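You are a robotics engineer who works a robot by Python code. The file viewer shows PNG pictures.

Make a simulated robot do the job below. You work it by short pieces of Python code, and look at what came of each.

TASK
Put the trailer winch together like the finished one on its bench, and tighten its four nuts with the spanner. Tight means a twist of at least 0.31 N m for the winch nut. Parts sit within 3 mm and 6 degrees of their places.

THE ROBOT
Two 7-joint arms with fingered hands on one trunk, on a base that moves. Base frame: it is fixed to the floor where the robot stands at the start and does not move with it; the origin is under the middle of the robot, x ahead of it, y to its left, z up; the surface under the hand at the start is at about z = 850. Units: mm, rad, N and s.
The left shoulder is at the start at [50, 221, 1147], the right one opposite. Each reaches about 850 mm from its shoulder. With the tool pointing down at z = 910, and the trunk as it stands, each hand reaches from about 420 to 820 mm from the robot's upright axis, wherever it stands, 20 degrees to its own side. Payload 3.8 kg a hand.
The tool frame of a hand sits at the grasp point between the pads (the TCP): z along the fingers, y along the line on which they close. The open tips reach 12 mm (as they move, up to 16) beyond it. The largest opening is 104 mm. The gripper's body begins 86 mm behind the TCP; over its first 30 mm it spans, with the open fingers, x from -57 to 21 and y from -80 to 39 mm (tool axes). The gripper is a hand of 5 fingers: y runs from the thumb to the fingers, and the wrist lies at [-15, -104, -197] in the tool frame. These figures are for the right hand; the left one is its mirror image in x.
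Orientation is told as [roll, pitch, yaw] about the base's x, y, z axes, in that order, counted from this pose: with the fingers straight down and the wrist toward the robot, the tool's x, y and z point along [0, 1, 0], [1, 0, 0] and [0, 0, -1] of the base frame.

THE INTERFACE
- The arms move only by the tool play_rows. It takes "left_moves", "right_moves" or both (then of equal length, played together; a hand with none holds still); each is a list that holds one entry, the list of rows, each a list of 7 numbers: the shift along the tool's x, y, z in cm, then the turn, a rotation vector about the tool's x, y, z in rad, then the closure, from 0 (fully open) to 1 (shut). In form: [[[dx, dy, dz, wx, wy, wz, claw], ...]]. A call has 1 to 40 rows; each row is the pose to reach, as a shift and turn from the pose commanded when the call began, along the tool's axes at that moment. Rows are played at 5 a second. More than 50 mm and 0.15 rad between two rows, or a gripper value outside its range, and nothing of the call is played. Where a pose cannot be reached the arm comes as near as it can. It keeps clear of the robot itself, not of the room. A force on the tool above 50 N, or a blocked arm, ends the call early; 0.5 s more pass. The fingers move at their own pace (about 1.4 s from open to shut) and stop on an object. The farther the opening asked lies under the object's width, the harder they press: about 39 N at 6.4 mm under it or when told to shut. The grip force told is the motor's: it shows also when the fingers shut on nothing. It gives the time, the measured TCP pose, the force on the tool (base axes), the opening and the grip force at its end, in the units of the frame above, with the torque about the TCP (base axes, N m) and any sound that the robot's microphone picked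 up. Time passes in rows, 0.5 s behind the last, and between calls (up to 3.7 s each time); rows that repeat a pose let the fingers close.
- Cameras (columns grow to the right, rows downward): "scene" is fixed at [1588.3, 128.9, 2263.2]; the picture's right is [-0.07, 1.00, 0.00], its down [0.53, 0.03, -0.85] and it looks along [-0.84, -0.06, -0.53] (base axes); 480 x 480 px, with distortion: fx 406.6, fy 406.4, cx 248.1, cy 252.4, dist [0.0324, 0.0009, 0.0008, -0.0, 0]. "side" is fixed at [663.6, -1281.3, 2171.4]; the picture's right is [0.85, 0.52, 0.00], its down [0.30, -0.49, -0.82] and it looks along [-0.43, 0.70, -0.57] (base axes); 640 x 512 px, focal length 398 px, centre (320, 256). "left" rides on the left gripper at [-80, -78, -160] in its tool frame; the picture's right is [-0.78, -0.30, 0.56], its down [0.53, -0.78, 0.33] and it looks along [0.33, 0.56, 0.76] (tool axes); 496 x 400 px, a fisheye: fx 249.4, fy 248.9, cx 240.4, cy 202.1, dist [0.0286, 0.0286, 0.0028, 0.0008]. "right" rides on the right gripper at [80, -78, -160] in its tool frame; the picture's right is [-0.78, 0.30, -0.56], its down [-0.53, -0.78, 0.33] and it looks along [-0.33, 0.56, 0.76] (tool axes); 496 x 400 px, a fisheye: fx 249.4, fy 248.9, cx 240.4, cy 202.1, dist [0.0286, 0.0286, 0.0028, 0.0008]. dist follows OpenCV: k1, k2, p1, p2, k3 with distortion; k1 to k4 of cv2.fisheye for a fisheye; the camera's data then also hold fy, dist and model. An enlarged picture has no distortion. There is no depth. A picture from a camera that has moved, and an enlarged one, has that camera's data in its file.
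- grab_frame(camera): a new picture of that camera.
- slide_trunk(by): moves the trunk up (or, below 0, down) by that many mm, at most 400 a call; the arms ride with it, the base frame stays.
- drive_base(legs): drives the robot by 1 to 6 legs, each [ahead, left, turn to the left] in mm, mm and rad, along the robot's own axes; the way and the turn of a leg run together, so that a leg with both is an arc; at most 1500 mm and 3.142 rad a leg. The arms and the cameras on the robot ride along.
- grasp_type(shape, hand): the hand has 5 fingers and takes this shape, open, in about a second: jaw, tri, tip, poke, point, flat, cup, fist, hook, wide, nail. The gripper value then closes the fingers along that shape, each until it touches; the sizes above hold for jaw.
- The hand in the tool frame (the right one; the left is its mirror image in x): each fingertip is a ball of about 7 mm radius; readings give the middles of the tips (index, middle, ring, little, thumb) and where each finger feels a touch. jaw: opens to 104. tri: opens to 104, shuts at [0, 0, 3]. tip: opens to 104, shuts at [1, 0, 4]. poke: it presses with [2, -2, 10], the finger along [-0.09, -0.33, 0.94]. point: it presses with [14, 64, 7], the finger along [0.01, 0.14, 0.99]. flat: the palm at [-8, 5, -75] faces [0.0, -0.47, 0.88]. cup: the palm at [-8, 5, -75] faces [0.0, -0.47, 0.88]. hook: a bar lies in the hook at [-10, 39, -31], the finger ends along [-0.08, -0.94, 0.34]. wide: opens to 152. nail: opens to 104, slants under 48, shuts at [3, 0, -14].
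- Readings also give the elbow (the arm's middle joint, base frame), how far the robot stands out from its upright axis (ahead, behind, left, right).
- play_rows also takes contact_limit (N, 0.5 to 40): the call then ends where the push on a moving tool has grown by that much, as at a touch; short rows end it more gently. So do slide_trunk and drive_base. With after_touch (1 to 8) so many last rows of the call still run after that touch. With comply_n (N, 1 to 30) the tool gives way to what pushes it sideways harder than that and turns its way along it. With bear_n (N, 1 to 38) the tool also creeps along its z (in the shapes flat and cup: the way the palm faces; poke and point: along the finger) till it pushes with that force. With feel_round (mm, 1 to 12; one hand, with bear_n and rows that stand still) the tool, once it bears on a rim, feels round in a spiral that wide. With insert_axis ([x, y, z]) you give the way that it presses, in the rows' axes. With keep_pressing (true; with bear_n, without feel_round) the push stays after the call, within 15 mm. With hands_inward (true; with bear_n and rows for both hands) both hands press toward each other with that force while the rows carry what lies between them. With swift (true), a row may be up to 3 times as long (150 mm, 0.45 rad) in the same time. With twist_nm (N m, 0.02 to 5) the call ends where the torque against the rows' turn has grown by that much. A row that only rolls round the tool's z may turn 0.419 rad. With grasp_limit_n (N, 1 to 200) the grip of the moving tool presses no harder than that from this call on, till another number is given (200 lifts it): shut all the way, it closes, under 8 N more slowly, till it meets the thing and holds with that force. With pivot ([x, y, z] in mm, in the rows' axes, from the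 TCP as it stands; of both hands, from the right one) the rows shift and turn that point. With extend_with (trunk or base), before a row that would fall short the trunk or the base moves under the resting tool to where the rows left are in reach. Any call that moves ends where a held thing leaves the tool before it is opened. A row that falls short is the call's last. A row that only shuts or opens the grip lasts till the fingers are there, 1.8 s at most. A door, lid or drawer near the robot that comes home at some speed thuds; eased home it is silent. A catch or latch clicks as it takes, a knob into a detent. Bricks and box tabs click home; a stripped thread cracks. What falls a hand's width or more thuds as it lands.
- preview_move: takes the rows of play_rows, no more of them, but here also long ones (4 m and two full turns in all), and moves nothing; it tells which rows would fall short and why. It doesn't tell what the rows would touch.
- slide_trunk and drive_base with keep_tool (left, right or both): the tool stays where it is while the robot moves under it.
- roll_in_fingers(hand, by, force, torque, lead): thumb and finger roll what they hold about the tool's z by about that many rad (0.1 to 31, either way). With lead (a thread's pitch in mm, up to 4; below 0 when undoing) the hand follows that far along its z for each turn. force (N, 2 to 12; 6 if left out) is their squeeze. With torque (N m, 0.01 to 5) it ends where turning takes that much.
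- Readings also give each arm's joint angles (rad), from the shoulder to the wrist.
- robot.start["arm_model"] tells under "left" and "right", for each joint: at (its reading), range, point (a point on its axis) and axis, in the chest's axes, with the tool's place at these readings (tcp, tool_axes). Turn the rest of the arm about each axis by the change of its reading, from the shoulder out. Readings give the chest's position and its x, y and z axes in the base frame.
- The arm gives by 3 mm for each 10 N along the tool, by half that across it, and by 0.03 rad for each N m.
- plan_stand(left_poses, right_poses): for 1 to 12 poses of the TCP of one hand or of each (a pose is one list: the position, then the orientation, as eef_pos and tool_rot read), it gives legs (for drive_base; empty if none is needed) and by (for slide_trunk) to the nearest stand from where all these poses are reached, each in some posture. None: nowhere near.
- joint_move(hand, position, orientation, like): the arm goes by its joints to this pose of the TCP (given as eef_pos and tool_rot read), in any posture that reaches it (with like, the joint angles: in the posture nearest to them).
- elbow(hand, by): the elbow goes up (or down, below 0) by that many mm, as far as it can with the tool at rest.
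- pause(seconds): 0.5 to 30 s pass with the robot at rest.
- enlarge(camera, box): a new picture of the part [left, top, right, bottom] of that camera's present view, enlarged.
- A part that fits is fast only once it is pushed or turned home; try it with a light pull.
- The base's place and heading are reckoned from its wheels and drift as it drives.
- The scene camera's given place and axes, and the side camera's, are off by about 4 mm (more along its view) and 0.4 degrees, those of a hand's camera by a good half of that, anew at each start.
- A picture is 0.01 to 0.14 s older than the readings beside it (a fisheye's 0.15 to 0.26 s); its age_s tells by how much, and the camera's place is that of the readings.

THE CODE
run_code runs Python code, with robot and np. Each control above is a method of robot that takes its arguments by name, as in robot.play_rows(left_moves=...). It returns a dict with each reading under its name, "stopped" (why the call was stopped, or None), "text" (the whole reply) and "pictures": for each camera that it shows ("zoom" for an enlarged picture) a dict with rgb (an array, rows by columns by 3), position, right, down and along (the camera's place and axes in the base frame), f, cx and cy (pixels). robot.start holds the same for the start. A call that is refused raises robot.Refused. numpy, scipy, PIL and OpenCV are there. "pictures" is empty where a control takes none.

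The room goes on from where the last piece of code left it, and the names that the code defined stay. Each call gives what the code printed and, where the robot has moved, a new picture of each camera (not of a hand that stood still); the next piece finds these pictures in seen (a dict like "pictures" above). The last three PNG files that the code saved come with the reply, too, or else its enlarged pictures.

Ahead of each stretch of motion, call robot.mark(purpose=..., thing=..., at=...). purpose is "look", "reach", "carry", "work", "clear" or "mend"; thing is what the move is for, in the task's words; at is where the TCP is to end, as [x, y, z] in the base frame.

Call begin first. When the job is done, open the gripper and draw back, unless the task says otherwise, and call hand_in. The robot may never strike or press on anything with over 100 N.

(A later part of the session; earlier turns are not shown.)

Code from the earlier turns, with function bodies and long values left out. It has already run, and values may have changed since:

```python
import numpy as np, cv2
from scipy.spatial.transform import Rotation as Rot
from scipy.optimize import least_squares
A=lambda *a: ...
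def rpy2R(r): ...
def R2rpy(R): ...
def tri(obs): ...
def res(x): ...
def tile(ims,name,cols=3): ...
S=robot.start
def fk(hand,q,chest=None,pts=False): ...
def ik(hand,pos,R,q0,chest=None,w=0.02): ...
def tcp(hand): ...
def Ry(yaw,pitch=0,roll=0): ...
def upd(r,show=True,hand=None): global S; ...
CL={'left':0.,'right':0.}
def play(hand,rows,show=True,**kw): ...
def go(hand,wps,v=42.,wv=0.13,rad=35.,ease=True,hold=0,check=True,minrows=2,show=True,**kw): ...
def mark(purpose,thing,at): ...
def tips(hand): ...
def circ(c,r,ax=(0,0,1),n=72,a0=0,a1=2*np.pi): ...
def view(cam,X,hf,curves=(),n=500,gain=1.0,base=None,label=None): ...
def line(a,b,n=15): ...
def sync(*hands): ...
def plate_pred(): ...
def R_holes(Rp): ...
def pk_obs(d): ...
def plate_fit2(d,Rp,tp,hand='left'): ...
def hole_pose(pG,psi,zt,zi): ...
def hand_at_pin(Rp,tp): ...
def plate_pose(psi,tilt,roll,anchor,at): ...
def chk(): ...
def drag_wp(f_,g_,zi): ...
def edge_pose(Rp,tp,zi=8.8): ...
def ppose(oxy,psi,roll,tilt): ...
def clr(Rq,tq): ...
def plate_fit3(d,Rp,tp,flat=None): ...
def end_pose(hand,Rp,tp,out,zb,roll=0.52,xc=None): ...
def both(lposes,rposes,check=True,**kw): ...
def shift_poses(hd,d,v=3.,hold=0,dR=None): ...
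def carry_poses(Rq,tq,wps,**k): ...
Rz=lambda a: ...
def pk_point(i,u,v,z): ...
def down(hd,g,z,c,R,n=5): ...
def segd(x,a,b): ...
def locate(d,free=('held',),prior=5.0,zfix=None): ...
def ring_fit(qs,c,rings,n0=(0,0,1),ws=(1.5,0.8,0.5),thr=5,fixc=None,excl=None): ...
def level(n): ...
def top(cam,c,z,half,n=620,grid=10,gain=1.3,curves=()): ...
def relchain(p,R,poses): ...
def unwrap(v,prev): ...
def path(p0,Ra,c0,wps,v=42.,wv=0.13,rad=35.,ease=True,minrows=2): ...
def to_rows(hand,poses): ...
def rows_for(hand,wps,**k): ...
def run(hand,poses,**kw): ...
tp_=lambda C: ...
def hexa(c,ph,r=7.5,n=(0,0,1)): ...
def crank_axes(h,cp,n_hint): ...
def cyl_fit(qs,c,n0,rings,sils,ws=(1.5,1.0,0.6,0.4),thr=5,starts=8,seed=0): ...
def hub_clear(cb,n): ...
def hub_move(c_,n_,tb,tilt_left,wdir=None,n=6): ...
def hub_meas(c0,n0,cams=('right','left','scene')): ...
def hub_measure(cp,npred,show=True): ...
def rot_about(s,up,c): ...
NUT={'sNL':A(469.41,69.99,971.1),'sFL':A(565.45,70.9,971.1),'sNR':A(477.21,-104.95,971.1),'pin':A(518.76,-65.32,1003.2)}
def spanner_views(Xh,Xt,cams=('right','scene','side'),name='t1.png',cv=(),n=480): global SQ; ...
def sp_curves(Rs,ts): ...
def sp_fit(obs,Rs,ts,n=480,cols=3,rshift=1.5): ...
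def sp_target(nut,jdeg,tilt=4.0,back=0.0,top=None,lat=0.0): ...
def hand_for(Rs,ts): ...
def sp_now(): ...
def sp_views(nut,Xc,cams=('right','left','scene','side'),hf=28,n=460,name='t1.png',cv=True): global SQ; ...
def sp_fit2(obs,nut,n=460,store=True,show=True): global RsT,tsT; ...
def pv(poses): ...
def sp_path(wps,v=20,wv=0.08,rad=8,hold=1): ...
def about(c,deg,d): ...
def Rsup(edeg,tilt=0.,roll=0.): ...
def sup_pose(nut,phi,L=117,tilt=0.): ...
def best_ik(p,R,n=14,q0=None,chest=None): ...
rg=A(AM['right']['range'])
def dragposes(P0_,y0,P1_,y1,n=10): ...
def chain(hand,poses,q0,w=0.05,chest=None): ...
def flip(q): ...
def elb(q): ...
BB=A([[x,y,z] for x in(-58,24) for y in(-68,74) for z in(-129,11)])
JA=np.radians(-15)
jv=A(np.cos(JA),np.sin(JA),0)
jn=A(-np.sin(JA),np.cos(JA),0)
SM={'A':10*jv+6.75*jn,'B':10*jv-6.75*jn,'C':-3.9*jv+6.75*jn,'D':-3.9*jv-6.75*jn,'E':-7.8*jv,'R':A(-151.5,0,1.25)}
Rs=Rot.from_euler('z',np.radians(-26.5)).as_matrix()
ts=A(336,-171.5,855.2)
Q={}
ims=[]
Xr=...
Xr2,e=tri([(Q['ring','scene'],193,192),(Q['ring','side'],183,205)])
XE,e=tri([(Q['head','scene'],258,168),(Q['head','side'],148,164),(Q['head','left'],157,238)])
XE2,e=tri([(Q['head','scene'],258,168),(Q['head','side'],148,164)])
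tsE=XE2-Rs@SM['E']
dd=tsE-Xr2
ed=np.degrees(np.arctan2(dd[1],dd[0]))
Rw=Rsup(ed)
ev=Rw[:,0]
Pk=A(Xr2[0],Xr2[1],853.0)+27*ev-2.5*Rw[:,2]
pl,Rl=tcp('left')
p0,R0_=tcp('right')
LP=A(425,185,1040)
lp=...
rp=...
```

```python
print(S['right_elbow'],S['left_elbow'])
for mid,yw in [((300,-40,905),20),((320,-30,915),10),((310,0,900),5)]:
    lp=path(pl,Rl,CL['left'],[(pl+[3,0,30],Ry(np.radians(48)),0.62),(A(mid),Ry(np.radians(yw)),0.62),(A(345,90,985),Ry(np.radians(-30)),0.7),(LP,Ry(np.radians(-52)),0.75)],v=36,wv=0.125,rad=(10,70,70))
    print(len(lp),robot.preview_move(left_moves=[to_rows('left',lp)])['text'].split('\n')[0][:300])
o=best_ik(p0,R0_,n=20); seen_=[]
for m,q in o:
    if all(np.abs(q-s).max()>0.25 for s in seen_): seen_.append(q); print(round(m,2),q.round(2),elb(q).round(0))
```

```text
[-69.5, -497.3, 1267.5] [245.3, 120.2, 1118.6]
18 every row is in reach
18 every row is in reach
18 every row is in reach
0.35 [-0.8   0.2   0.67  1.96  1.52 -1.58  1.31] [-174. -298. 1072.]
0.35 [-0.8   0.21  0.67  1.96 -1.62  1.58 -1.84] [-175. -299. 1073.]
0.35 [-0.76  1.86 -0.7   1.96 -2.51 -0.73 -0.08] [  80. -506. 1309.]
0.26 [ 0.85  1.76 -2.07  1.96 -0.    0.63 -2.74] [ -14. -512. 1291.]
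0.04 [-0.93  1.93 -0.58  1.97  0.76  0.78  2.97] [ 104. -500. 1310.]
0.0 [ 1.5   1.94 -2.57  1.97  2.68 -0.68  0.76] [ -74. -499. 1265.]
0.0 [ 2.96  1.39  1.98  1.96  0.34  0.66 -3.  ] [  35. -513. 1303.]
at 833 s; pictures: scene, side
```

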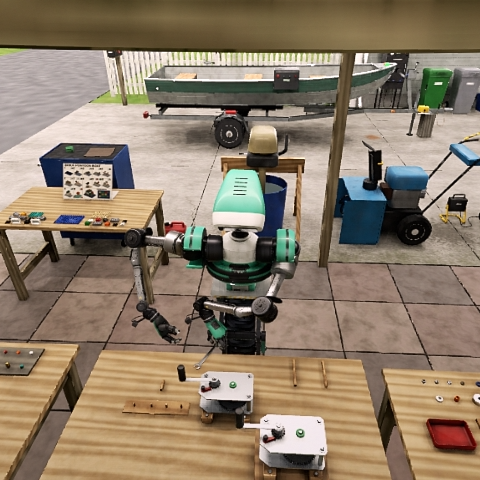

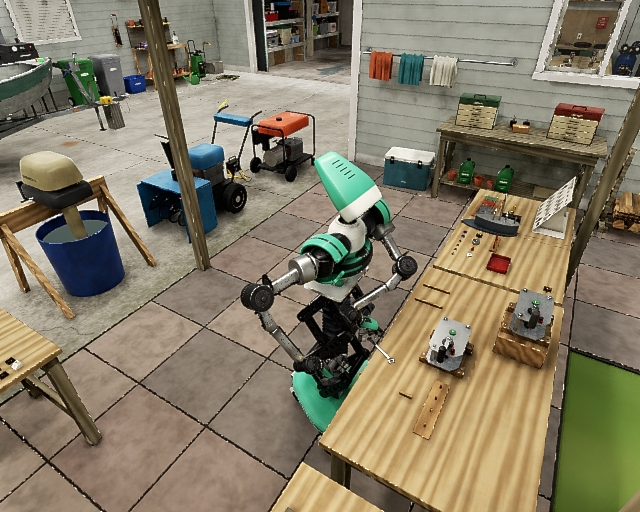

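```python
q0=A(S['right_joint angles']); Pa=Pk-75*Rw[:,2]
for qs in ([-0.5,1.2,-0.4,2.05,-1.4,0.6,-1.6],[-0.2,1.35,-0.8,2.05,-1.1,0.4,-1.8],[0.4,1.45,-1.5,2.05,-0.4,0.3,-2.3]):
    qt,e1,e2,m=ik('right',Pa,Rw,A(qs),w=0.05); print(qt.round(2),round(e1,1),m.min().round(2),elb(qt).round(0))
    L=[]
    for t in np.linspace(0,1,9):
        p,R=fk('right',q0+(qt-q0)*t); X=BB@R.T+p; L.append(np.r_[p,X[:,0].max()])
    print(A(L).round(0).T)
```

```text
[-0.88  0.03  0.42  2.12 -1.82  1.31 -1.75] 0.0 0.27 [-195. -240. 1080.]
[[ 173.  179.  173.  161.  162.  191.  238.  259.  189.]
 [-289. -246. -168.  -79.   -3.   36.   19.  -61. -186.]
 [ 877.  888.  897.  918.  955.  991.  992.  938.  853.]
 [ 199.  212.  250.  263.  274.  300.  326.  303.  215.]]
[-0.88  0.03  0.41  2.12 -1.82  1.31 -1.75] 0.0 0.27 [-196. -242. 1080.]
[[ 173.  179.  173.  161.  162.  190.  237.  258.  189.]
 [-289. -246. -169.  -80.   -4.   36.   19.  -61. -186.]
 [ 877.  888.  897.  917.  954.  990.  991.  938.  853.]
 [ 199.  211.  249.  263.  273.  299.  324.  302.  215.]]
[-0.88  0.04  0.41  2.12 -1.81  1.3  -1.75] 0.0 0.27 [-196. -245. 1081.]
[[ 173.  179.  173.  161.  162.  190.  237.  257.  189.]
 [-289. -247. -170.  -81.   -4.   35.   18.  -61. -186.]
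 [ 877.  888.  896.  917.  953.  988.  990.  937.  853.]
 [ 199.  211.  249.  262.  272.  298.  323.  301.  215.]]
at 833 s; pictures: none, as the robot has not moved
```

```python
def ike(pos,R,q0,E=None,we=0.002,wq=0.02):
    def f(q):
        p,Rr,P=fk('right',q,pts=True); r=[(p-pos),cv2.Rodrigues(Rr@R.T)[0].ravel()*200,wq*(q-q0)]
        if E is not None: r.append(we*(P[3]-E))
        return np.concatenate(r)
    s=least_squares(f,np.clip(q0,rg[:,0]+1e-3,rg[:,1]-1e-3),bounds=(rg[:,0],rg[:,1])); return s.x,np.linalg.norm(s.fun[:3])
for qs in ([-0.5,1.2,-0.4,2.05,-1.4,0.6,-1.6],[-0.2,1.35,-0.8,2.05,-1.1,0.4,-1.8],[0.4,1.45,-1.5,2.05,-0.4,0.3,-2.3],[1.2,1.45,-2.3,2.05,-0.4,0.2,-2.3]):
    qt,e1=ike(Pa,Rw,A(qs),wq=0.2); print(qt.round(2),round(e1,1),elb(qt).round(0))
    L=[]
    for t in np.linspace(0,1,9):
        p,R=fk('right',q0+(qt-q0)*t); X=BB@R.T+p; L.append(np.r_[p,X[:,0].max()])
    print(A(L).round(0).T)
```

```text
[-1.15  1.23 -0.03  2.12 -0.49  0.28 -2.34] 0.0 [ -63. -495. 1215.]
[[ 173.  175.  179.  181.  181.  180.  184.  188.  189.]
 [-289. -298. -281. -246. -204. -166. -146. -152. -186.]
 [ 877.  875.  870.  864.  860.  860.  861.  859.  853.]
 [ 199.  201.  205.  206.  206.  206.  210.  215.  215.]]
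[-1.07  1.42 -0.2   2.12  0.27  0.26 -3.  ] 0.0 [ -14. -508. 1231.]
[[ 173.  179.  187.  193.  196.  195.  194.  192.  189.]
 [-289. -302. -296. -273. -241. -210. -186. -177. -186.]
 [ 877.  881.  881.  878.  872.  868.  864.  860.  853.]
 [ 199.  206.  215.  222.  226.  226.  224.  221.  215.]]
[-1.07  1.42 -0.2   2.12  0.27  0.26 -3.  ] 0.0 [ -14. -508. 1231.]
[[ 173.  179.  187.  193.  196.  195.  194.  192.  189.]
 [-289. -302. -296. -273. -241. -210. -186. -177. -186.]
 [ 877.  881.  881.  878.  872.  868.  864.  860.  853.]
 [ 199.  206.  215.  222.  226.  226.  224.  221.  215.]]
[ 1.3   1.59 -2.57  2.14  0.37  0.28 -3.  ] 9.3 [  21. -513. 1253.]
[[ 173.  182.  190.  196.  200.  202.  201.  197.  191.]
 [-289. -277. -265. -253. -242. -230. -217. -205. -192.]
 [ 877.  880.  881.  881.  879.  876.  871.  866.  860.]
 [ 199.  210.  219.  226.  229.  230.  228.  225.  221.]]
at 833 s; pictures: none, as the robot has not moved
```

```python
def fam(pos,R,chest=None,q1s=np.arange(-1.0,1.7,0.3),sg=1):
    out=[]
    for q1 in q1s:
        best=None
        for st in ([1.2,-0.9-q1,2.05,-1.2,0.5*sg,-1.5],[0.8,-0.9-q1,2.05,-2.0,0.8*sg,-0.6],[1.4,-0.9-q1,2.05,-0.2,0.3*sg,-2.5]):
            def f(x):
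                p,Rr=fk('right',np.r_[q1,x],chest); return np.r_[(p-pos),cv2.Rodrigues(Rr@R.T)[0].ravel()*200]
            s=least_squares(f,st)
            if np.abs(s.fun).max()<0.5:
                q=np.r_[q1,s.x]; q[4:]=(q[4:]+np.pi)%(2*np.pi)-np.pi
                if q[5]*sg<0: q=flip(q)
                if q[1]<1.57: best=q; break
        if best is not None: out.append(best)
    return out
ch0=(A(S['chest position']),A(S['chest axes']).T)
for dz in (0,100):
    ch=(ch0[0]+[0,0,dz],ch0[1])
    for bk in (60,0):
        print('trunk',dz,'back',bk)
        for q in fam(Pk-bk*Rw[:,2],Rw,ch): print('   ',q.round(2),fk('right',q,ch,pts=True)[2][3].round(0))
```

```text
trunk 0 back 60
    [-1.    0.44  0.21  2.13 -1.62  0.9  -1.65] [-192. -350. 1121.]
    [-0.7   1.46 -0.57  2.13  0.51  0.23  3.07] [   4. -509. 1227.]
    [-0.4   1.49 -0.89  2.13  0.67  0.25  2.93] [  16. -510. 1230.]
    [-0.1   1.5  -1.2   2.13  0.76  0.27  2.86] [  23. -510. 1232.]
    [ 0.2   1.51 -1.51  2.13  0.81  0.28  2.82] [  28. -510. 1233.]
    [ 0.5   1.5  -1.81  2.13  0.87  0.3   2.78] [  33. -510. 1234.]
    [ 0.8   1.5  -2.12  2.13  0.92  0.31  2.73] [  40. -510. 1236.]
    [ 1.1   1.47 -2.44  2.13  0.99  0.34  2.68] [  49. -510. 1238.]
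    [ 1.4   1.41 -2.77  2.13  1.13  0.4   2.58] [  69. -507. 1242.]
trunk 0 back 0
    [-0.7   1.14 -0.41  2.16 -1.48  0.19 -1.35] [ -51. -481. 1163.]
    [-0.4   1.29 -0.77  2.16 -0.5   0.03 -2.22] [  -4. -496. 1181.]
    [-0.1   1.35 -1.1   2.16  1.21  0.07  2.41] [  20. -500. 1189.]
    [ 0.2   1.37 -1.42  2.16  1.4   0.13  2.25] [  37. -501. 1195.]
    [ 0.5   1.37 -1.74  2.16  1.48  0.19  2.21] [  53. -501. 1200.]
    [ 0.8   1.35 -2.06  2.16  1.54  0.25  2.19] [  71. -500. 1206.]
    [ 1.1   1.29 -2.39  2.16  1.6   0.33  2.19] [  96. -496. 1213.]
    [ 1.4   1.11 -2.76  2.16  1.69  0.52  2.22] [ 148. -478. 1226.]
trunk 100 back 60
    [-0.7   0.84 -0.33  1.74 -1.    0.48 -2.09] [ -96. -432. 1211.]
    [-0.4   1.11 -0.81  1.74 -0.16  0.32 -2.71] [ -26. -472. 1235.]
    [-0.1   1.18 -1.2   1.74  0.36  0.33 -3.12] [  11. -481. 1245.]
    [ 0.2   1.21 -1.56  1.74  0.69  0.38  2.91] [  41. -483. 1250.]
    [ 0.5   1.19 -1.92  1.74  0.94  0.46  2.74] [  70. -481. 1255.]
    [ 0.8   1.11 -2.3   1.74  1.18  0.57  2.62] [ 107. -473. 1260.]
    [ 1.1   0.87 -2.78  1.74  1.5   0.82  2.52] [ 177. -437. 1262.]
trunk 100 back 0
    [-0.4   0.93 -0.71  1.76 -0.89  0.25 -2.06] [ -41. -444. 1199.]
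    [-0.1   1.06 -1.12  1.76  0.13  0.17 -2.91] [   9. -463. 1214.]
    [ 0.2   1.1  -1.49  1.76  0.83  0.23  2.78] [  47. -468. 1224.]
    [ 0.5   1.09 -1.85  1.76  1.17  0.34  2.54] [  84. -466. 1233.]
    [ 0.8   1.01 -2.24  1.76  1.41  0.49  2.44] [ 127. -455. 1242.]
    [ 1.1   0.77 -2.69  1.76  1.68  0.76  2.43] [ 197. -415. 1252.]
at 833 s; pictures: none, as the robot has not moved
```

```python
SPN=line(Xr2,tsE,30)
for bk in (70,55):
  for q1 in (0.2,0.6):
    Pa=Pk-bk*Rw[:,2]; F=fam(Pa,Rw,q1s=[q1],sg=-1)
    if not F: print('none',bk,q1); continue
    qt=F[0]; print(bk,qt.round(2)); L=[]
    for t in np.linspace(0,1,11):
        p,R=fk('right',q0+(qt-q0)*t); X=BB@R.T+p; l=(SPN-p)@R
        dist=np.linalg.norm(np.maximum(0,np.maximum(l-[24,74,12],[-58,-68,-129]-l)),axis=1).min()
        L.append(np.r_[p,X[:,0].max(),dist])
    print(A(L).round(0).T)
```

```text
70 [ 0.2   1.53 -1.52  2.12 -2.37 -0.31 -0.29]
[[ 173.  158.  151.  152.  159.  171.  183.  194.  199.  199.  191.]
 [-289. -304. -319. -332. -336. -331. -315. -290. -257. -220. -182.]
 [ 877.  850.  828.  812.  802.  797.  798.  803.  815.  831.  853.]
 [ 199.  192.  189.  191.  198.  207.  217.  225.  228.  225.  217.]
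 [ 162.  177.  180.  182.  180.  170.  152.  130.  107.   86.   60.]]
70 [ 0.6   1.52 -1.93  2.12 -2.32 -0.32 -0.32]
[[ 173.  159.  152.  152.  159.  169.  182.  192.  199.  198.  191.]
 [-289. -299. -311. -320. -325. -321. -308. -285. -255. -220. -182.]
 [ 877.  849.  827.  810.  800.  795.  796.  802.  814.  831.  853.]
 [ 199.  193.  190.  192.  198.  207.  216.  224.  227.  225.  217.]
 [ 162.  173.  173.  174.  171.  163.  148.  128.  106.   85.   60.]]
55 [ 0.2   1.5  -1.5   2.13 -2.3  -0.27 -0.35]
[[ 173.  159.  153.  154.  161.  172.  185.  195.  202.  203.  198.]
 [-289. -302. -315. -325. -327. -320. -302. -276. -243. -206. -168.]
 [ 877.  851.  831.  815.  805.  799.  799.  804.  814.  831.  853.]
 [ 199.  193.  190.  193.  199.  209.  219.  226.  230.  230.  224.]
 [ 162.  175.  177.  176.  171.  159.  140.  117.   94.   72.   45.]]
55 [ 0.6   1.49 -1.91  2.13 -2.22 -0.29 -0.41]
[[ 173.  161.  154.  155.  161.  171.  183.  194.  201.  203.  198.]
 [-289. -297. -306. -313. -315. -310. -295. -272. -241. -206. -168.]
 [ 877.  851.  830.  813.  803.  797.  798.  803.  814.  831.  853.]
 [ 199.  194.  192.  194.  200.  209.  218.  226.  230.  230.  224.]
 [ 162.  171.  170.  168.  163.  153.  136.  115.   94.   72.   45.]]
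at 833 s; pictures: none, as the robot has not moved
```

```python
lp=path(pl,Rl,CL['left'],[(pl+[3,0,30],Ry(np.radians(48)),0.62),(A(305,-35,910),Ry(np.radians(17)),0.62),(A(345,90,985),Ry(np.radians(-30)),0.7),(LP,Ry(np.radians(-52)),0.75)],v=36,wv=0.125,rad=(10,70,70))
print(A([q[0] for q in lp[:5]]))
mark('clear','spanner',LP); run('left',lp); print(S['left_joint angles'],S['chest position'])
q0=A(S['right_joint angles'])
for q1 in (-0.4,-0.1):
    Pa=Pk-55*Rw[:,2]+[0,0,-2]; qt=fam(Pa,Rw,q1s=[q1],sg=-1)[0]; print(qt.round(2)); L=[]
    for t in np.linspace(0,1,11):
        p,R=fk('right',q0+(qt-q0)*t); X=BB@R.T+p; L.append(np.r_[p,X[:,0].max(),p+R@A(80,-78,-160)])
    print(A(L).round(0).T)
```

```text
[[ 200.46 -101.95  853.9 ]
 [ 210.77  -96.31  873.76]
 [ 233.11  -81.78  882.35]
 [ 255.36  -67.22  890.96]
 [ 274.96  -52.13  899.9 ]]
L t 837.0 pos [428.1, 184.1, 1040.8] rot [-0.005, -0.003, -0.913] F [0.9, 0.1, -0.5] T [-0.01, -0.02, -0.01] w 27.3 gf 0.0
    left joints allow a turn about the tool's z of: [2.967, -2.793]
[1.979, 1.239, -2.121, 2.087, 1.682, -0.702, -0.152] [-21.7, 0.4, 1281.6]
[-0.4   1.47 -0.88  2.13 -2.5  -0.23 -0.19]
[[ 173.  158.  151.  154.  163.  176.  189.  199.  204.  204.  198.]
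 [-289. -308. -325. -335. -335. -322. -299. -268. -233. -198. -168.]
 [ 878.  852.  831.  815.  804.  798.  797.  801.  813.  830.  851.]
 [ 200.  191.  189.  192.  200.  211.  221.  228.  232.  230.  224.]
 [ 194.  197.  202.  209.  216.  222.  224.  222.  217.  209.  198.]
 [-466. -470. -470. -465. -454. -439. -421. -401. -381. -363. -347.]
 [ 956.  953.  951.  950.  949.  947.  945.  942.  938.  934.  929.]]
[-0.1   1.48 -1.19  2.13 -2.38 -0.25 -0.28]
[[ 173.  159.  152.  153.  161.  173.  186.  196.  202.  203.  198.]
 [-289. -305. -320. -330. -331. -322. -302. -274. -239. -203. -168.]
 [ 878.  852.  831.  815.  804.  798.  797.  802.  813.  829.  851.]
 [ 200.  192.  189.  192.  199.  209.  219.  227.  231.  230.  224.]
 [ 194.  196.  199.  205.  210.  215.  218.  217.  213.  207.  198.]
 [-466. -468. -468. -464. -455. -442. -426. -407. -388. -367. -347.]
 [ 956.  952.  949.  947.  947.  946.  945.  942.  939.  934.  929.]]
at 837 s; pictures: scene, left, side
```

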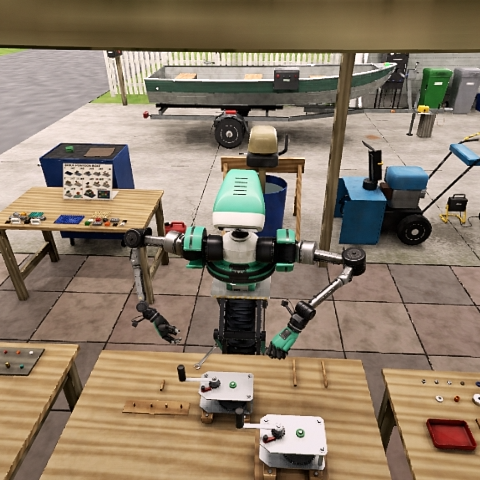

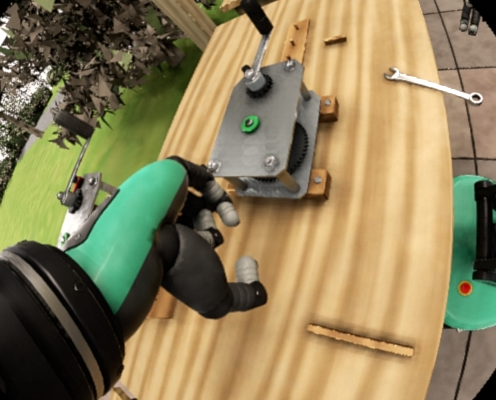

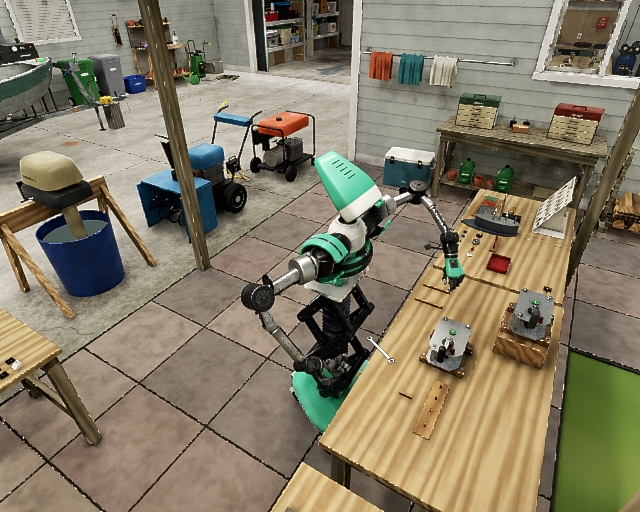

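```python
import warnings; warnings.simplefilter('ignore')
Pa=Pk-60*Rw[:,2]+[0,0,-19]; qt=fam(Pa,Rw,q1s=[0.1],sg=-1)[0]
zs=[fk('right',q0+(qt-q0)*t)[0][2] for t in np.linspace(0,1,21)]; print(qt.round(2),Pa,min(zs))
rpy=R2rpy(Rw); assert np.abs(rpy2R(rpy)-Rw).max()<1e-4
if Pa[2]-min(zs)<48:
    mark('reach','spanner',Pa)
    r=robot.joint_move(hand='right',position=[float(v) for v in Pa],orientation=[float(v) for v in rpy],like=[float(v) for v in qt]); upd(r,True,'right'); print(S['right_joint angles'],S['right_elbow'],S['right_fingertips'])
```

```text
[ 0.1   1.45 -1.41  2.06 -2.38 -0.29 -0.29] [ 195.4  -172.82  834.  ] 786.7227106305709
R t 840.0 pos [196.4, -173.5, 833.3] rot [0.225, 1.569, -1.806] F [0.7, 0.1, -0.3] T [0.0, 0.0, -0.02] w 40.5 gf 0.0
[0.159, 1.484, -1.47, 2.105, -2.327, -0.286, -0.337] [31.7, -510.3, 1214.7] [[8.0, 26.9, 3.6], [-9.3, 26.4, 3.9], [-24.9, -7.2, -55.2], [-36.1, -8.0, -62.0], [0.1, -28.0, 2.9]]
at 840 s; pictures: scene, right, side
```

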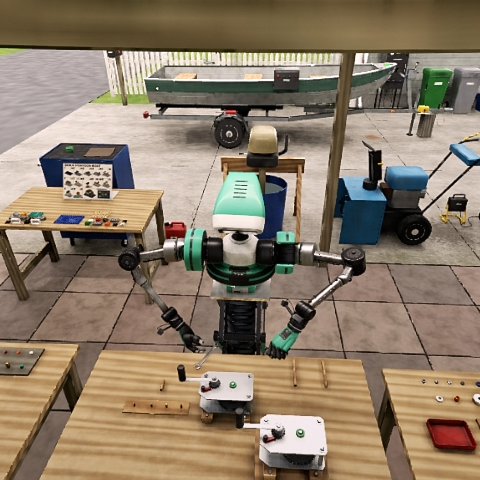

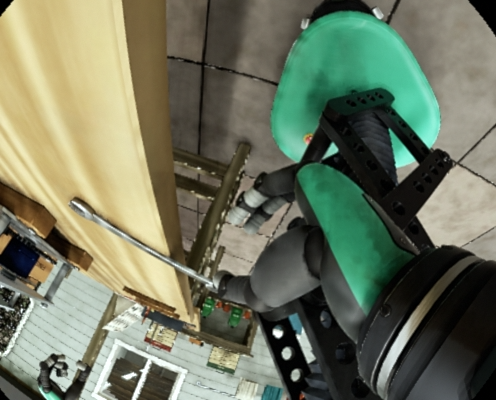

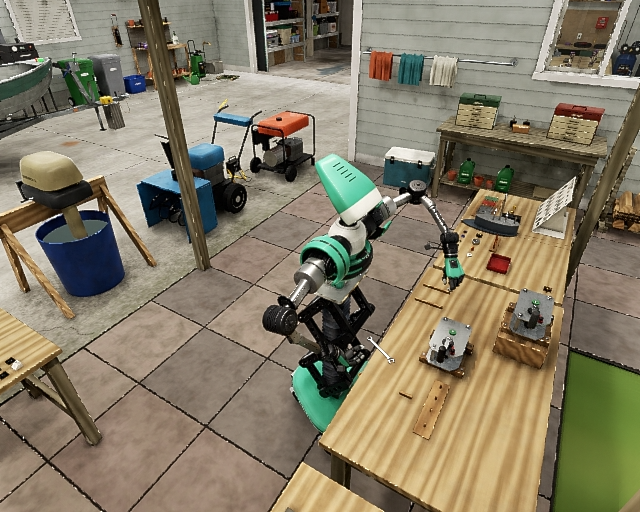

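```python
sync('right'); p0,R0_=tcp('right'); T=tips('right'); print(p0,T[[0,1,4]])
L=124.5
def SP(n,phi,L=L,back=0,up=0,tilt=0.):
    p,R=sup_pose(NUT[n],phi,L,tilt); a=np.radians(phi+180-15); return p-back*A(np.cos(a),np.sin(a),0)+[0,0,up],R
seq=[(Pk,Rw,0.62),(Pk+[0,0,30],Rw,1),(A(235,-110,960),Rw,1),SP('sNR',172,back=30)+(1,),SP('sNR',172)+(1,),SP('sNR',150)+(1,),SP('sNR',130)+(1,),SP('sNR',130,back=25)+(1,),SP('pin',185,back=30)+(1,),SP('pin',185)+(1,),SP('pin',165)+(1,),SP('pin',145)+(1,),SP('pin',145,back=25)+(1,),SP('sNL',201,back=30)+(1,),SP('sNL',201)+(1,),SP('sNL',180)+(1,),SP('sNL',160)+(1,),SP('sNL',160,back=25)+(1,),SP('sFL',148,back=25,up=20)+(1,),SP('sFL',148)+(1,),SP('sFL',128)+(1,),SP('sFL',108)+(1,),SP('sFL',88)+(1,)]
print(pv(seq))
Q={}; ims=[]
for c in ('right','left','scene','side'):
    im,q=view(c,(212,-140,848),62,[line(Xr2-[0,0,3.5],tsE-[0,0,1.5],30),np.vstack([circ(t,7,n=10) for t in T[[0,1,4]]]),circ(Xr2,10.5,n=20)],n=560,gain=1.4); Q[c]=q; ims.append(im)
tile(ims,'t1.png',2)
```

```text
[ 195.86 -173.05  834.15] [[ 204.6  -173.44  807.24]
 [ 189.24 -165.46  807.74]
 [ 197.27 -170.45  862.14]]
right hand would fall short: row 3, 7, 8, 9, 12, 13, 14, 15, 16, 17, 18, 19, 20, 21, 22, 23 (row 3: joint 4 at its end (1 is at the shoulder); short by 11.0 mm and 0.0 rad; the last pose is in reach with the trunk moved by -200.0 mm; with extend_with the robot looks for a place from which the rows are in reach)
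at 840 s; pictures: scene, side, t1.png
```

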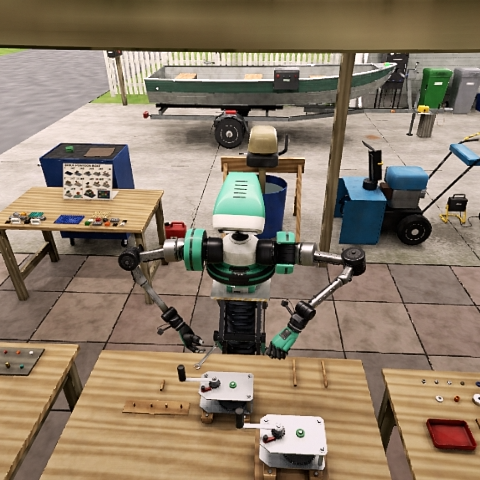

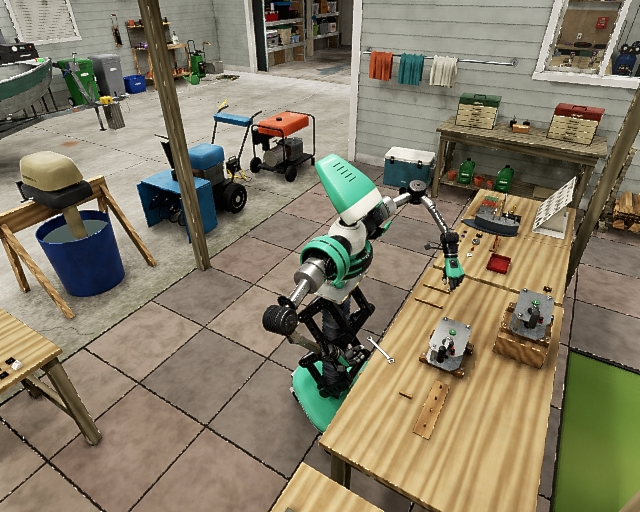

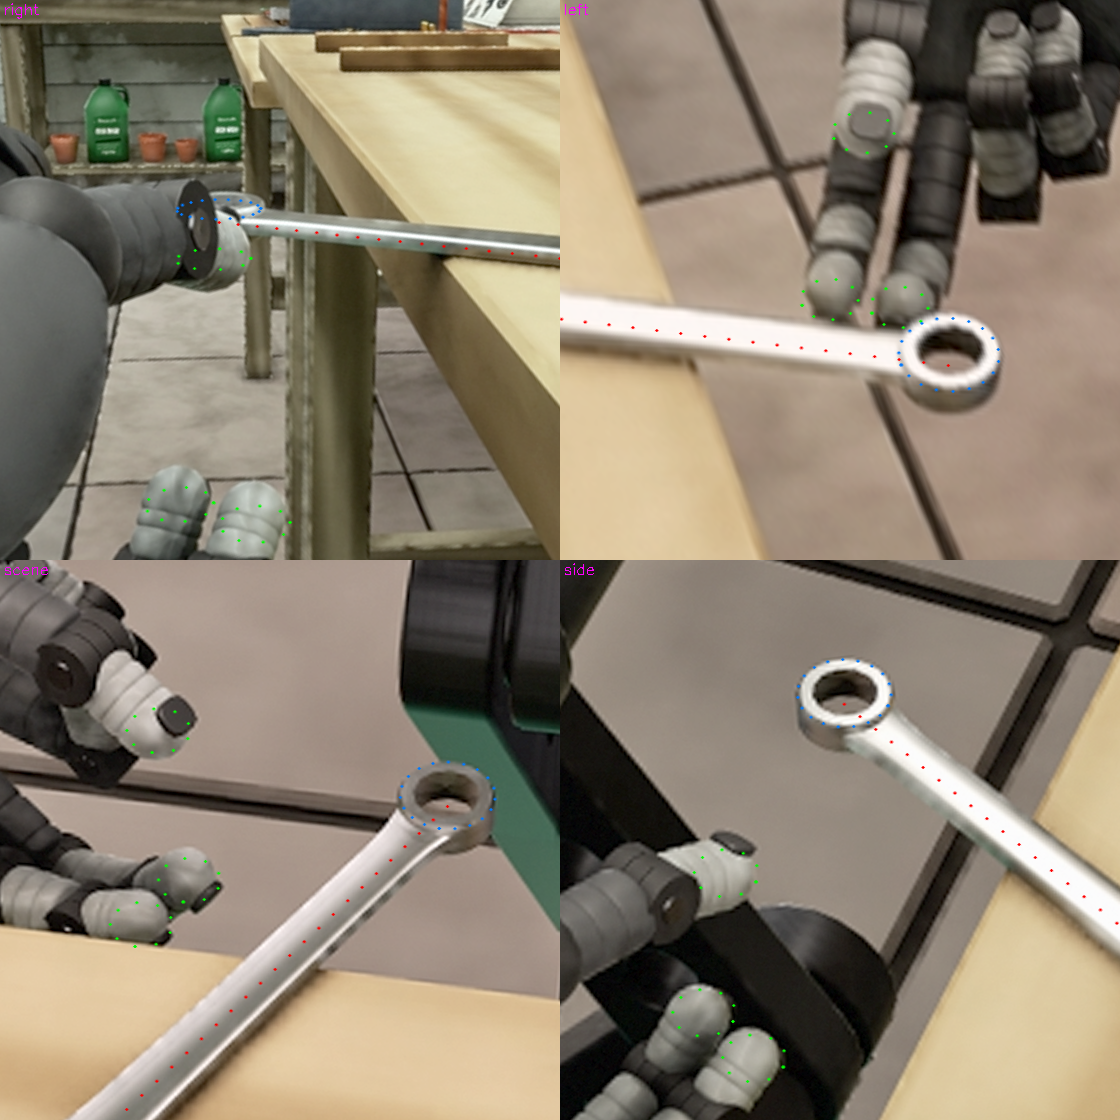

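```python
def pvf(poses):
    rows=to_rows('right',poses); return robot.preview_move(right_moves=[rows])['text'].split('\n')[0]
pre=[(Pk,Rw,0.62),(Pk+[0,0,30],Rw,1),(A(262,-105,930),Rsup(-15),1)]
print(pvf(pre+[SP('sNR',172,back=30)+(1,)]+[SP('sNR',f)+(1,) for f in (172,160,150,140,130)]))
print(pvf(pre+[SP('sNR',172,back=30)+(1,)]+[SP('pin',f)+(1,) for f in (185,175,165,155,145)]))
print(pvf(pre+[SP('sNR',172,back=30)+(1,)]+[SP('sNL',f)+(1,) for f in (201,190,180,170,160)]))
print(pvf(pre+[SP('sNR',172,back=30)+(1,),SP('sNL',180,back=30)+(1,)]+[SP('sFL',f)+(1,) for f in (148,138,128,118,108)]))
def pose6(p,R): return [float(v) for v in np.r_[p,R2rpy(R)]]
for nm,ps in [('R',[SP('sNR',172),SP('sNR',135),SP('pin',185),SP('pin',148)]),('L',[SP('sNL',201),SP('sNL',165),SP('sFL',148),SP('sFL',110)]),('F88',[SP('sFL',88),SP('sFL',60)])]:
    r=robot.plan_stand(right_poses=[pose6(*p) for p in ps]); print(nm,r['text'][:300])
```

```text
every row is in reach
every row is in reach
every row is in reach
right hand would fall short: row 8, 9 (row 8: joint 5 at its end (1 is at the shoulder); short by 19.0 mm and 0.157 rad; another posture of the arm reaches the last pose; with extend_with the robot looks for a place from which the rows are in reach)
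R legs: []
by: 0.0
L legs: []
by: -100.0
F88 legs: [[75.0, 150.0, 0.0]]
by: -200.0
at 840 s; pictures: scene, side
```

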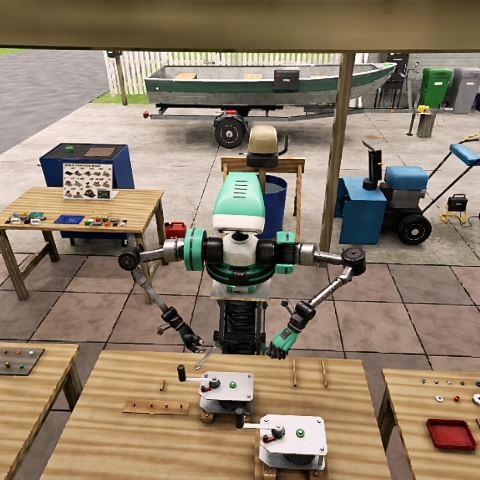

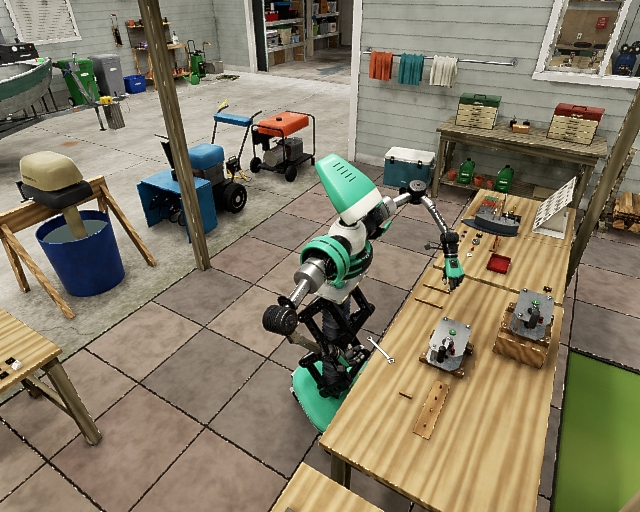

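```python
Pk[2]=852.3
mark('reach','spanner',Pk)
go('right',[(Pk-38*Rw[:,2],Rw,0.66),(Pk,Rw,0.72)],v=14,rad=14,hold=1); print(S['right_joint angles'],S['right_fingertips'])
sync('right'); T=tips('right'); print(tcp('right')[0],T[[0,1,4]])
Q={}; ims=[]
for c in ('right','left','scene','side'):
    im,q=view(c,(222,-117,853),36,[line(Xr2-[0,0,3.5],tsE-[0,0,1.5],30),np.vstack([circ(t,7,n=10) for t in T[[0,1,4]]]),circ(Xr2,10.5,n=20)],n=480,gain=1.4); Q[c]=q; ims.append(im)
tile(ims,'t1.png',2)
```

```text
R t 841.7 pos [221.7, -117.7, 852.3] rot [-2.345, 1.566, 1.909] F [0.3, -0.2, 0.1] T [0.0, -0.01, 0.01] w 29.4 gf 0.0
    right joints allow a turn about the tool's z of: [0.0, 0.0]
[0.044, 1.391, -1.251, 2.199, -1.756, -0.106, -0.885] [[8.0, 20.8, 4.8], [-8.6, 22.5, 3.7], [-24.6, -7.5, -56.4], [-35.8, -7.1, -62.2], [-0.2, -22.3, 2.9]]
[ 221.88 -117.85  852.94] [[ 231.13 -117.    832.12]
 [ 215.76 -110.61  830.49]
 [ 223.04 -115.27  875.25]]
at 842 s; pictures: scene, right, side, t1.png
```

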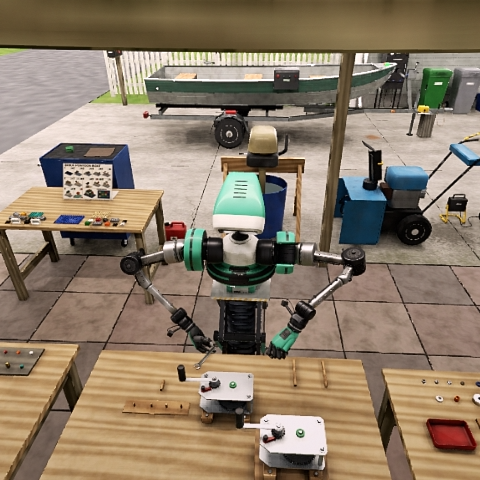

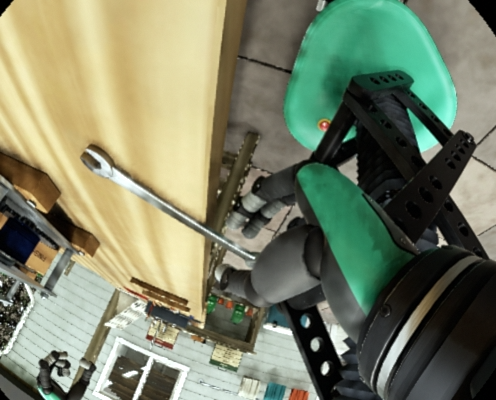

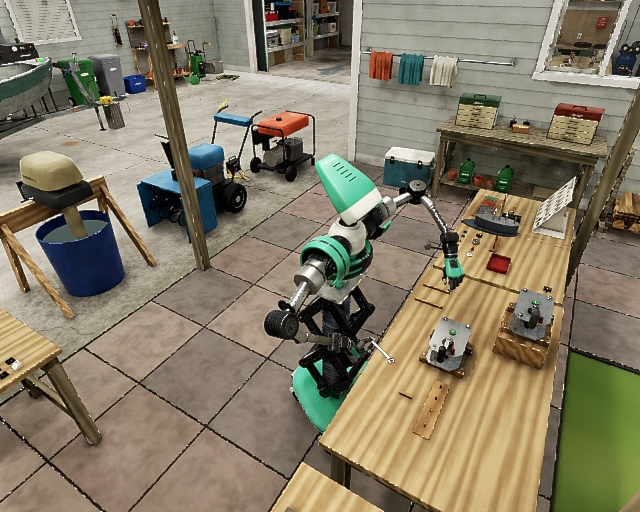

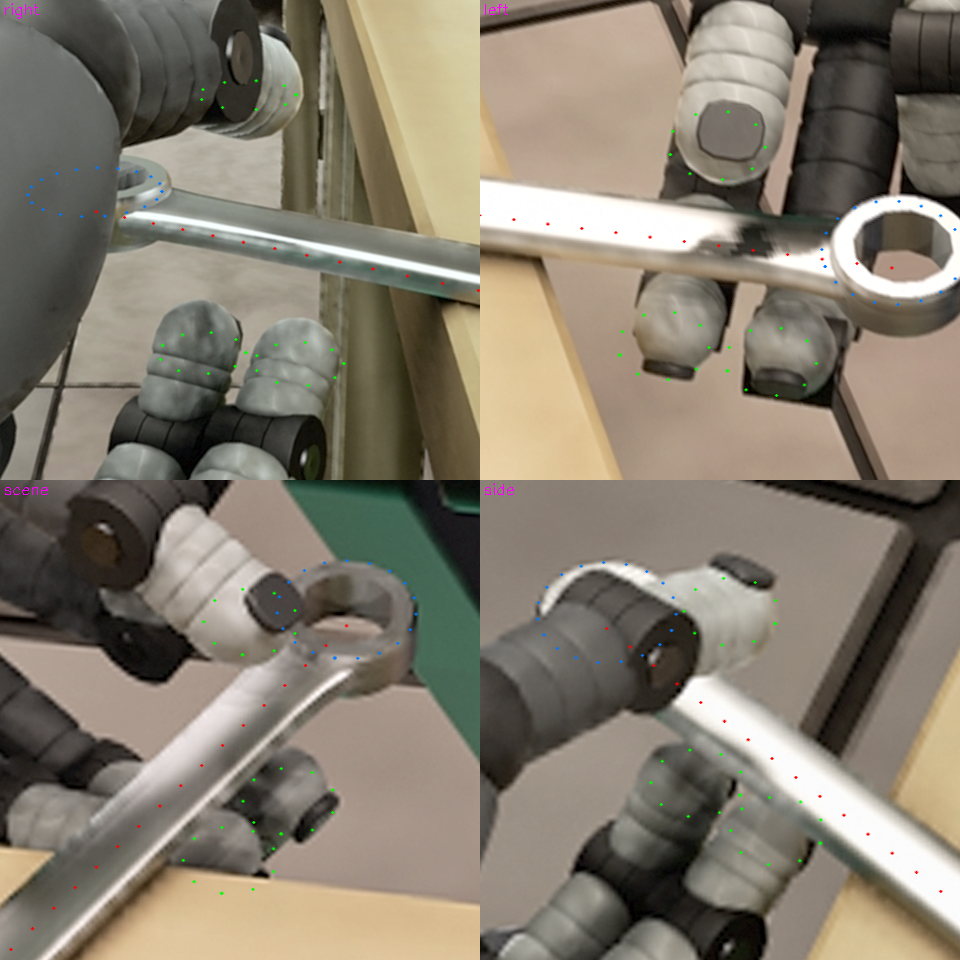

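```python
p0,R0_=tcp('right'); Pg=p0-1.8*Rw[:,2]+[0,0,-0.2]
mark('reach','spanner',Pg)
run('right',[(Pg,Rw,0.8),(Pg,Rw,0.87),(Pg,Rw,1.0),(Pg,Rw,1.0),(Pg,Rw,1.0)],grasp_limit_n=30); print(S['right_fingertips'])
ims=[]
for X,hf in (((222,-117,853),30),((335,-172,854),30)):
  for c in ('right','left','scene','side'):
    im,q=view(c,X,hf,[line(Xr2-[0,0,3.5],tsE-[0,0,1.5],30)],n=400,gain=1.4); Q[c]=q; ims.append(im)
tile(ims,'t1.png',4)
```

```text
R t 844.4 pos [220.5, -120.4, 851.6] rot [0.651, 1.566, -1.38] F [0.8, 0.0, 1.5] T [-0.07, -0.11, -0.06] w 8.3 gf 30.0
    left_mean force: [0.01, 0.16, 0.02] | right_mean force: [0.01, -0.27, 0.9] | right_touch: [[6.2, 3.3, 1.9], [-15.1, 4.2, 1.4], -, -, [-1.1, -1.3, 0.4]] | right joints allow a turn about the tool's z of: [0.0, 0.0]
[[5.9, 6.9, 2.4], [-13.9, 6.6, 1.9], [-24.9, -5.1, -64.8], [-36.7, -4.6, -69.7], [-1.4, -5.9, 0.1]]
at 844 s; pictures: scene, right, side, t1.png
```

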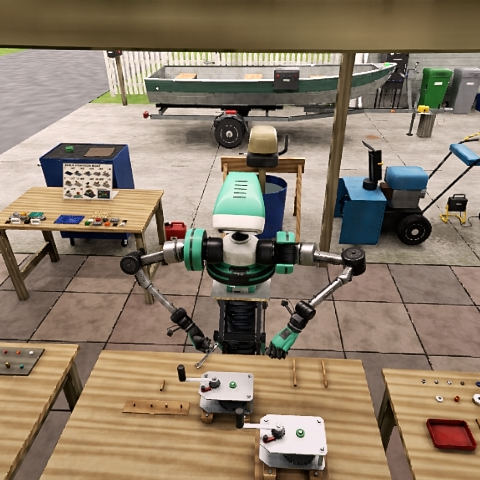

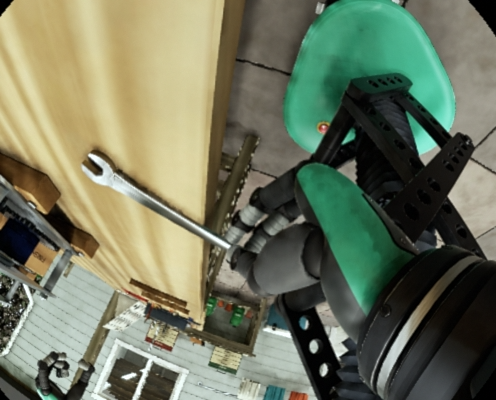

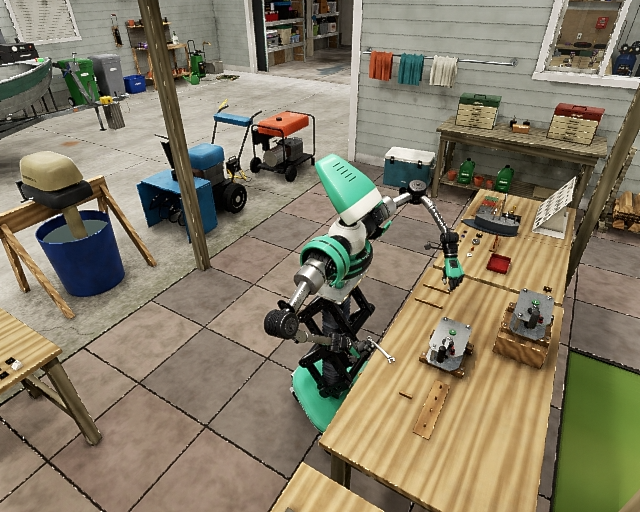

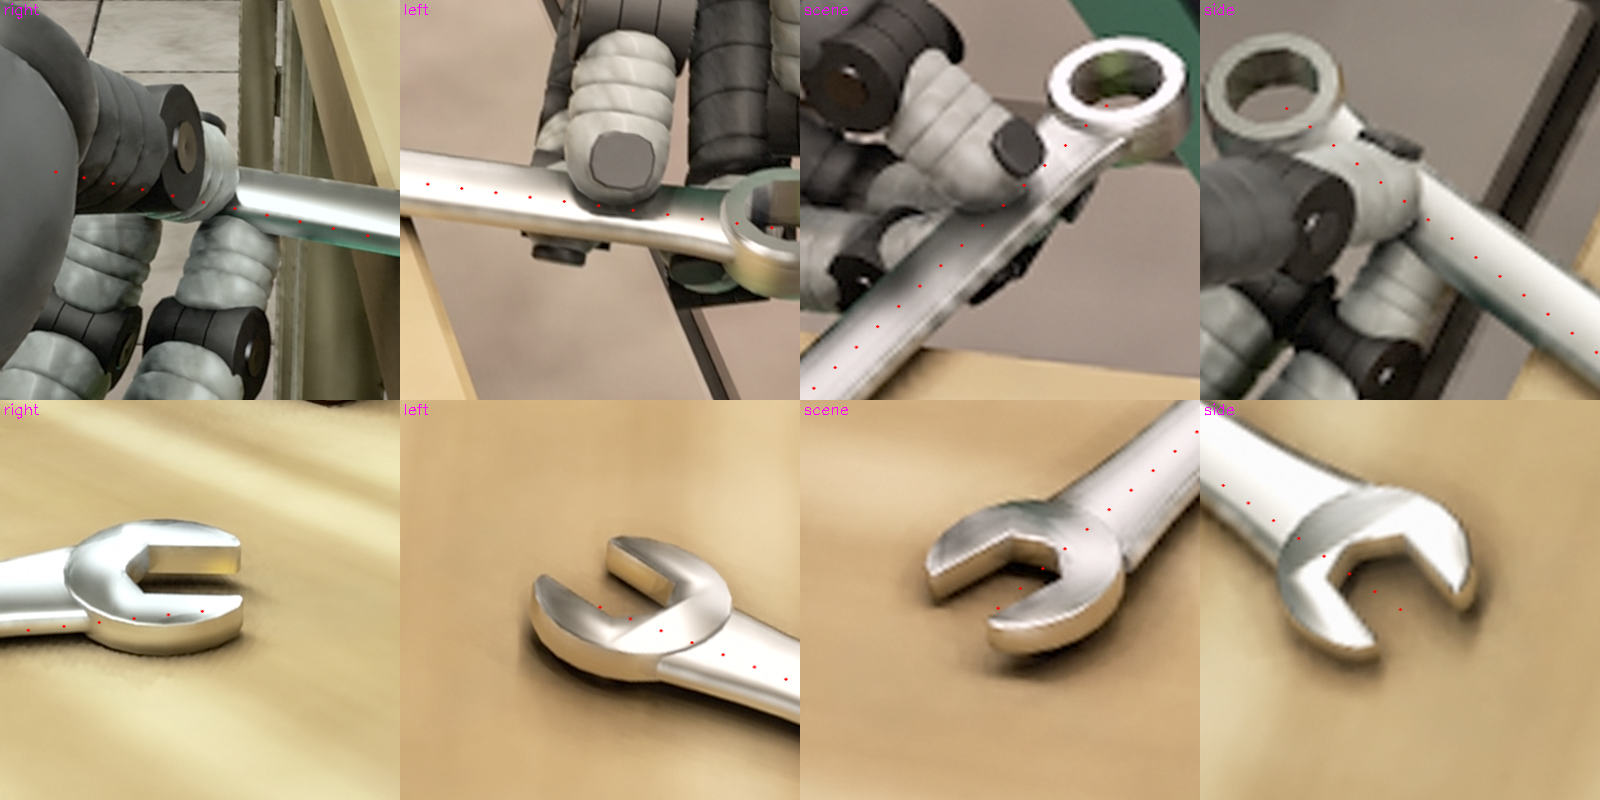

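```python
sync('right')
Rs=Rot.from_euler('ZYX',np.radians([-25.5,0,9])).as_matrix(); ts=A(335.5,-170.5,857)
def spv(Rs,ts,cams=('right','left','scene','side'),hf=20,n=400,ring=True,cv=True):
    global Q; Q={}; ims=[]
    for k,X in (('head',ts),('ring',ts+Rs@SM['R']))[:2 if ring else 1]:
        for c in cams:
            try: im,q=view(c,X,hf,sp_curves(Rs,ts)[::2] if cv else [],n=n,gain=1.3); Q[k,c]=q
            except Exception as e: im=np.zeros((n,n,3),np.uint8)
            ims.append(im)
    tile(ims,'t1.png',len(cams))
spv(Rs,ts)
```

```text
at 844 s; pictures: t1.png
```

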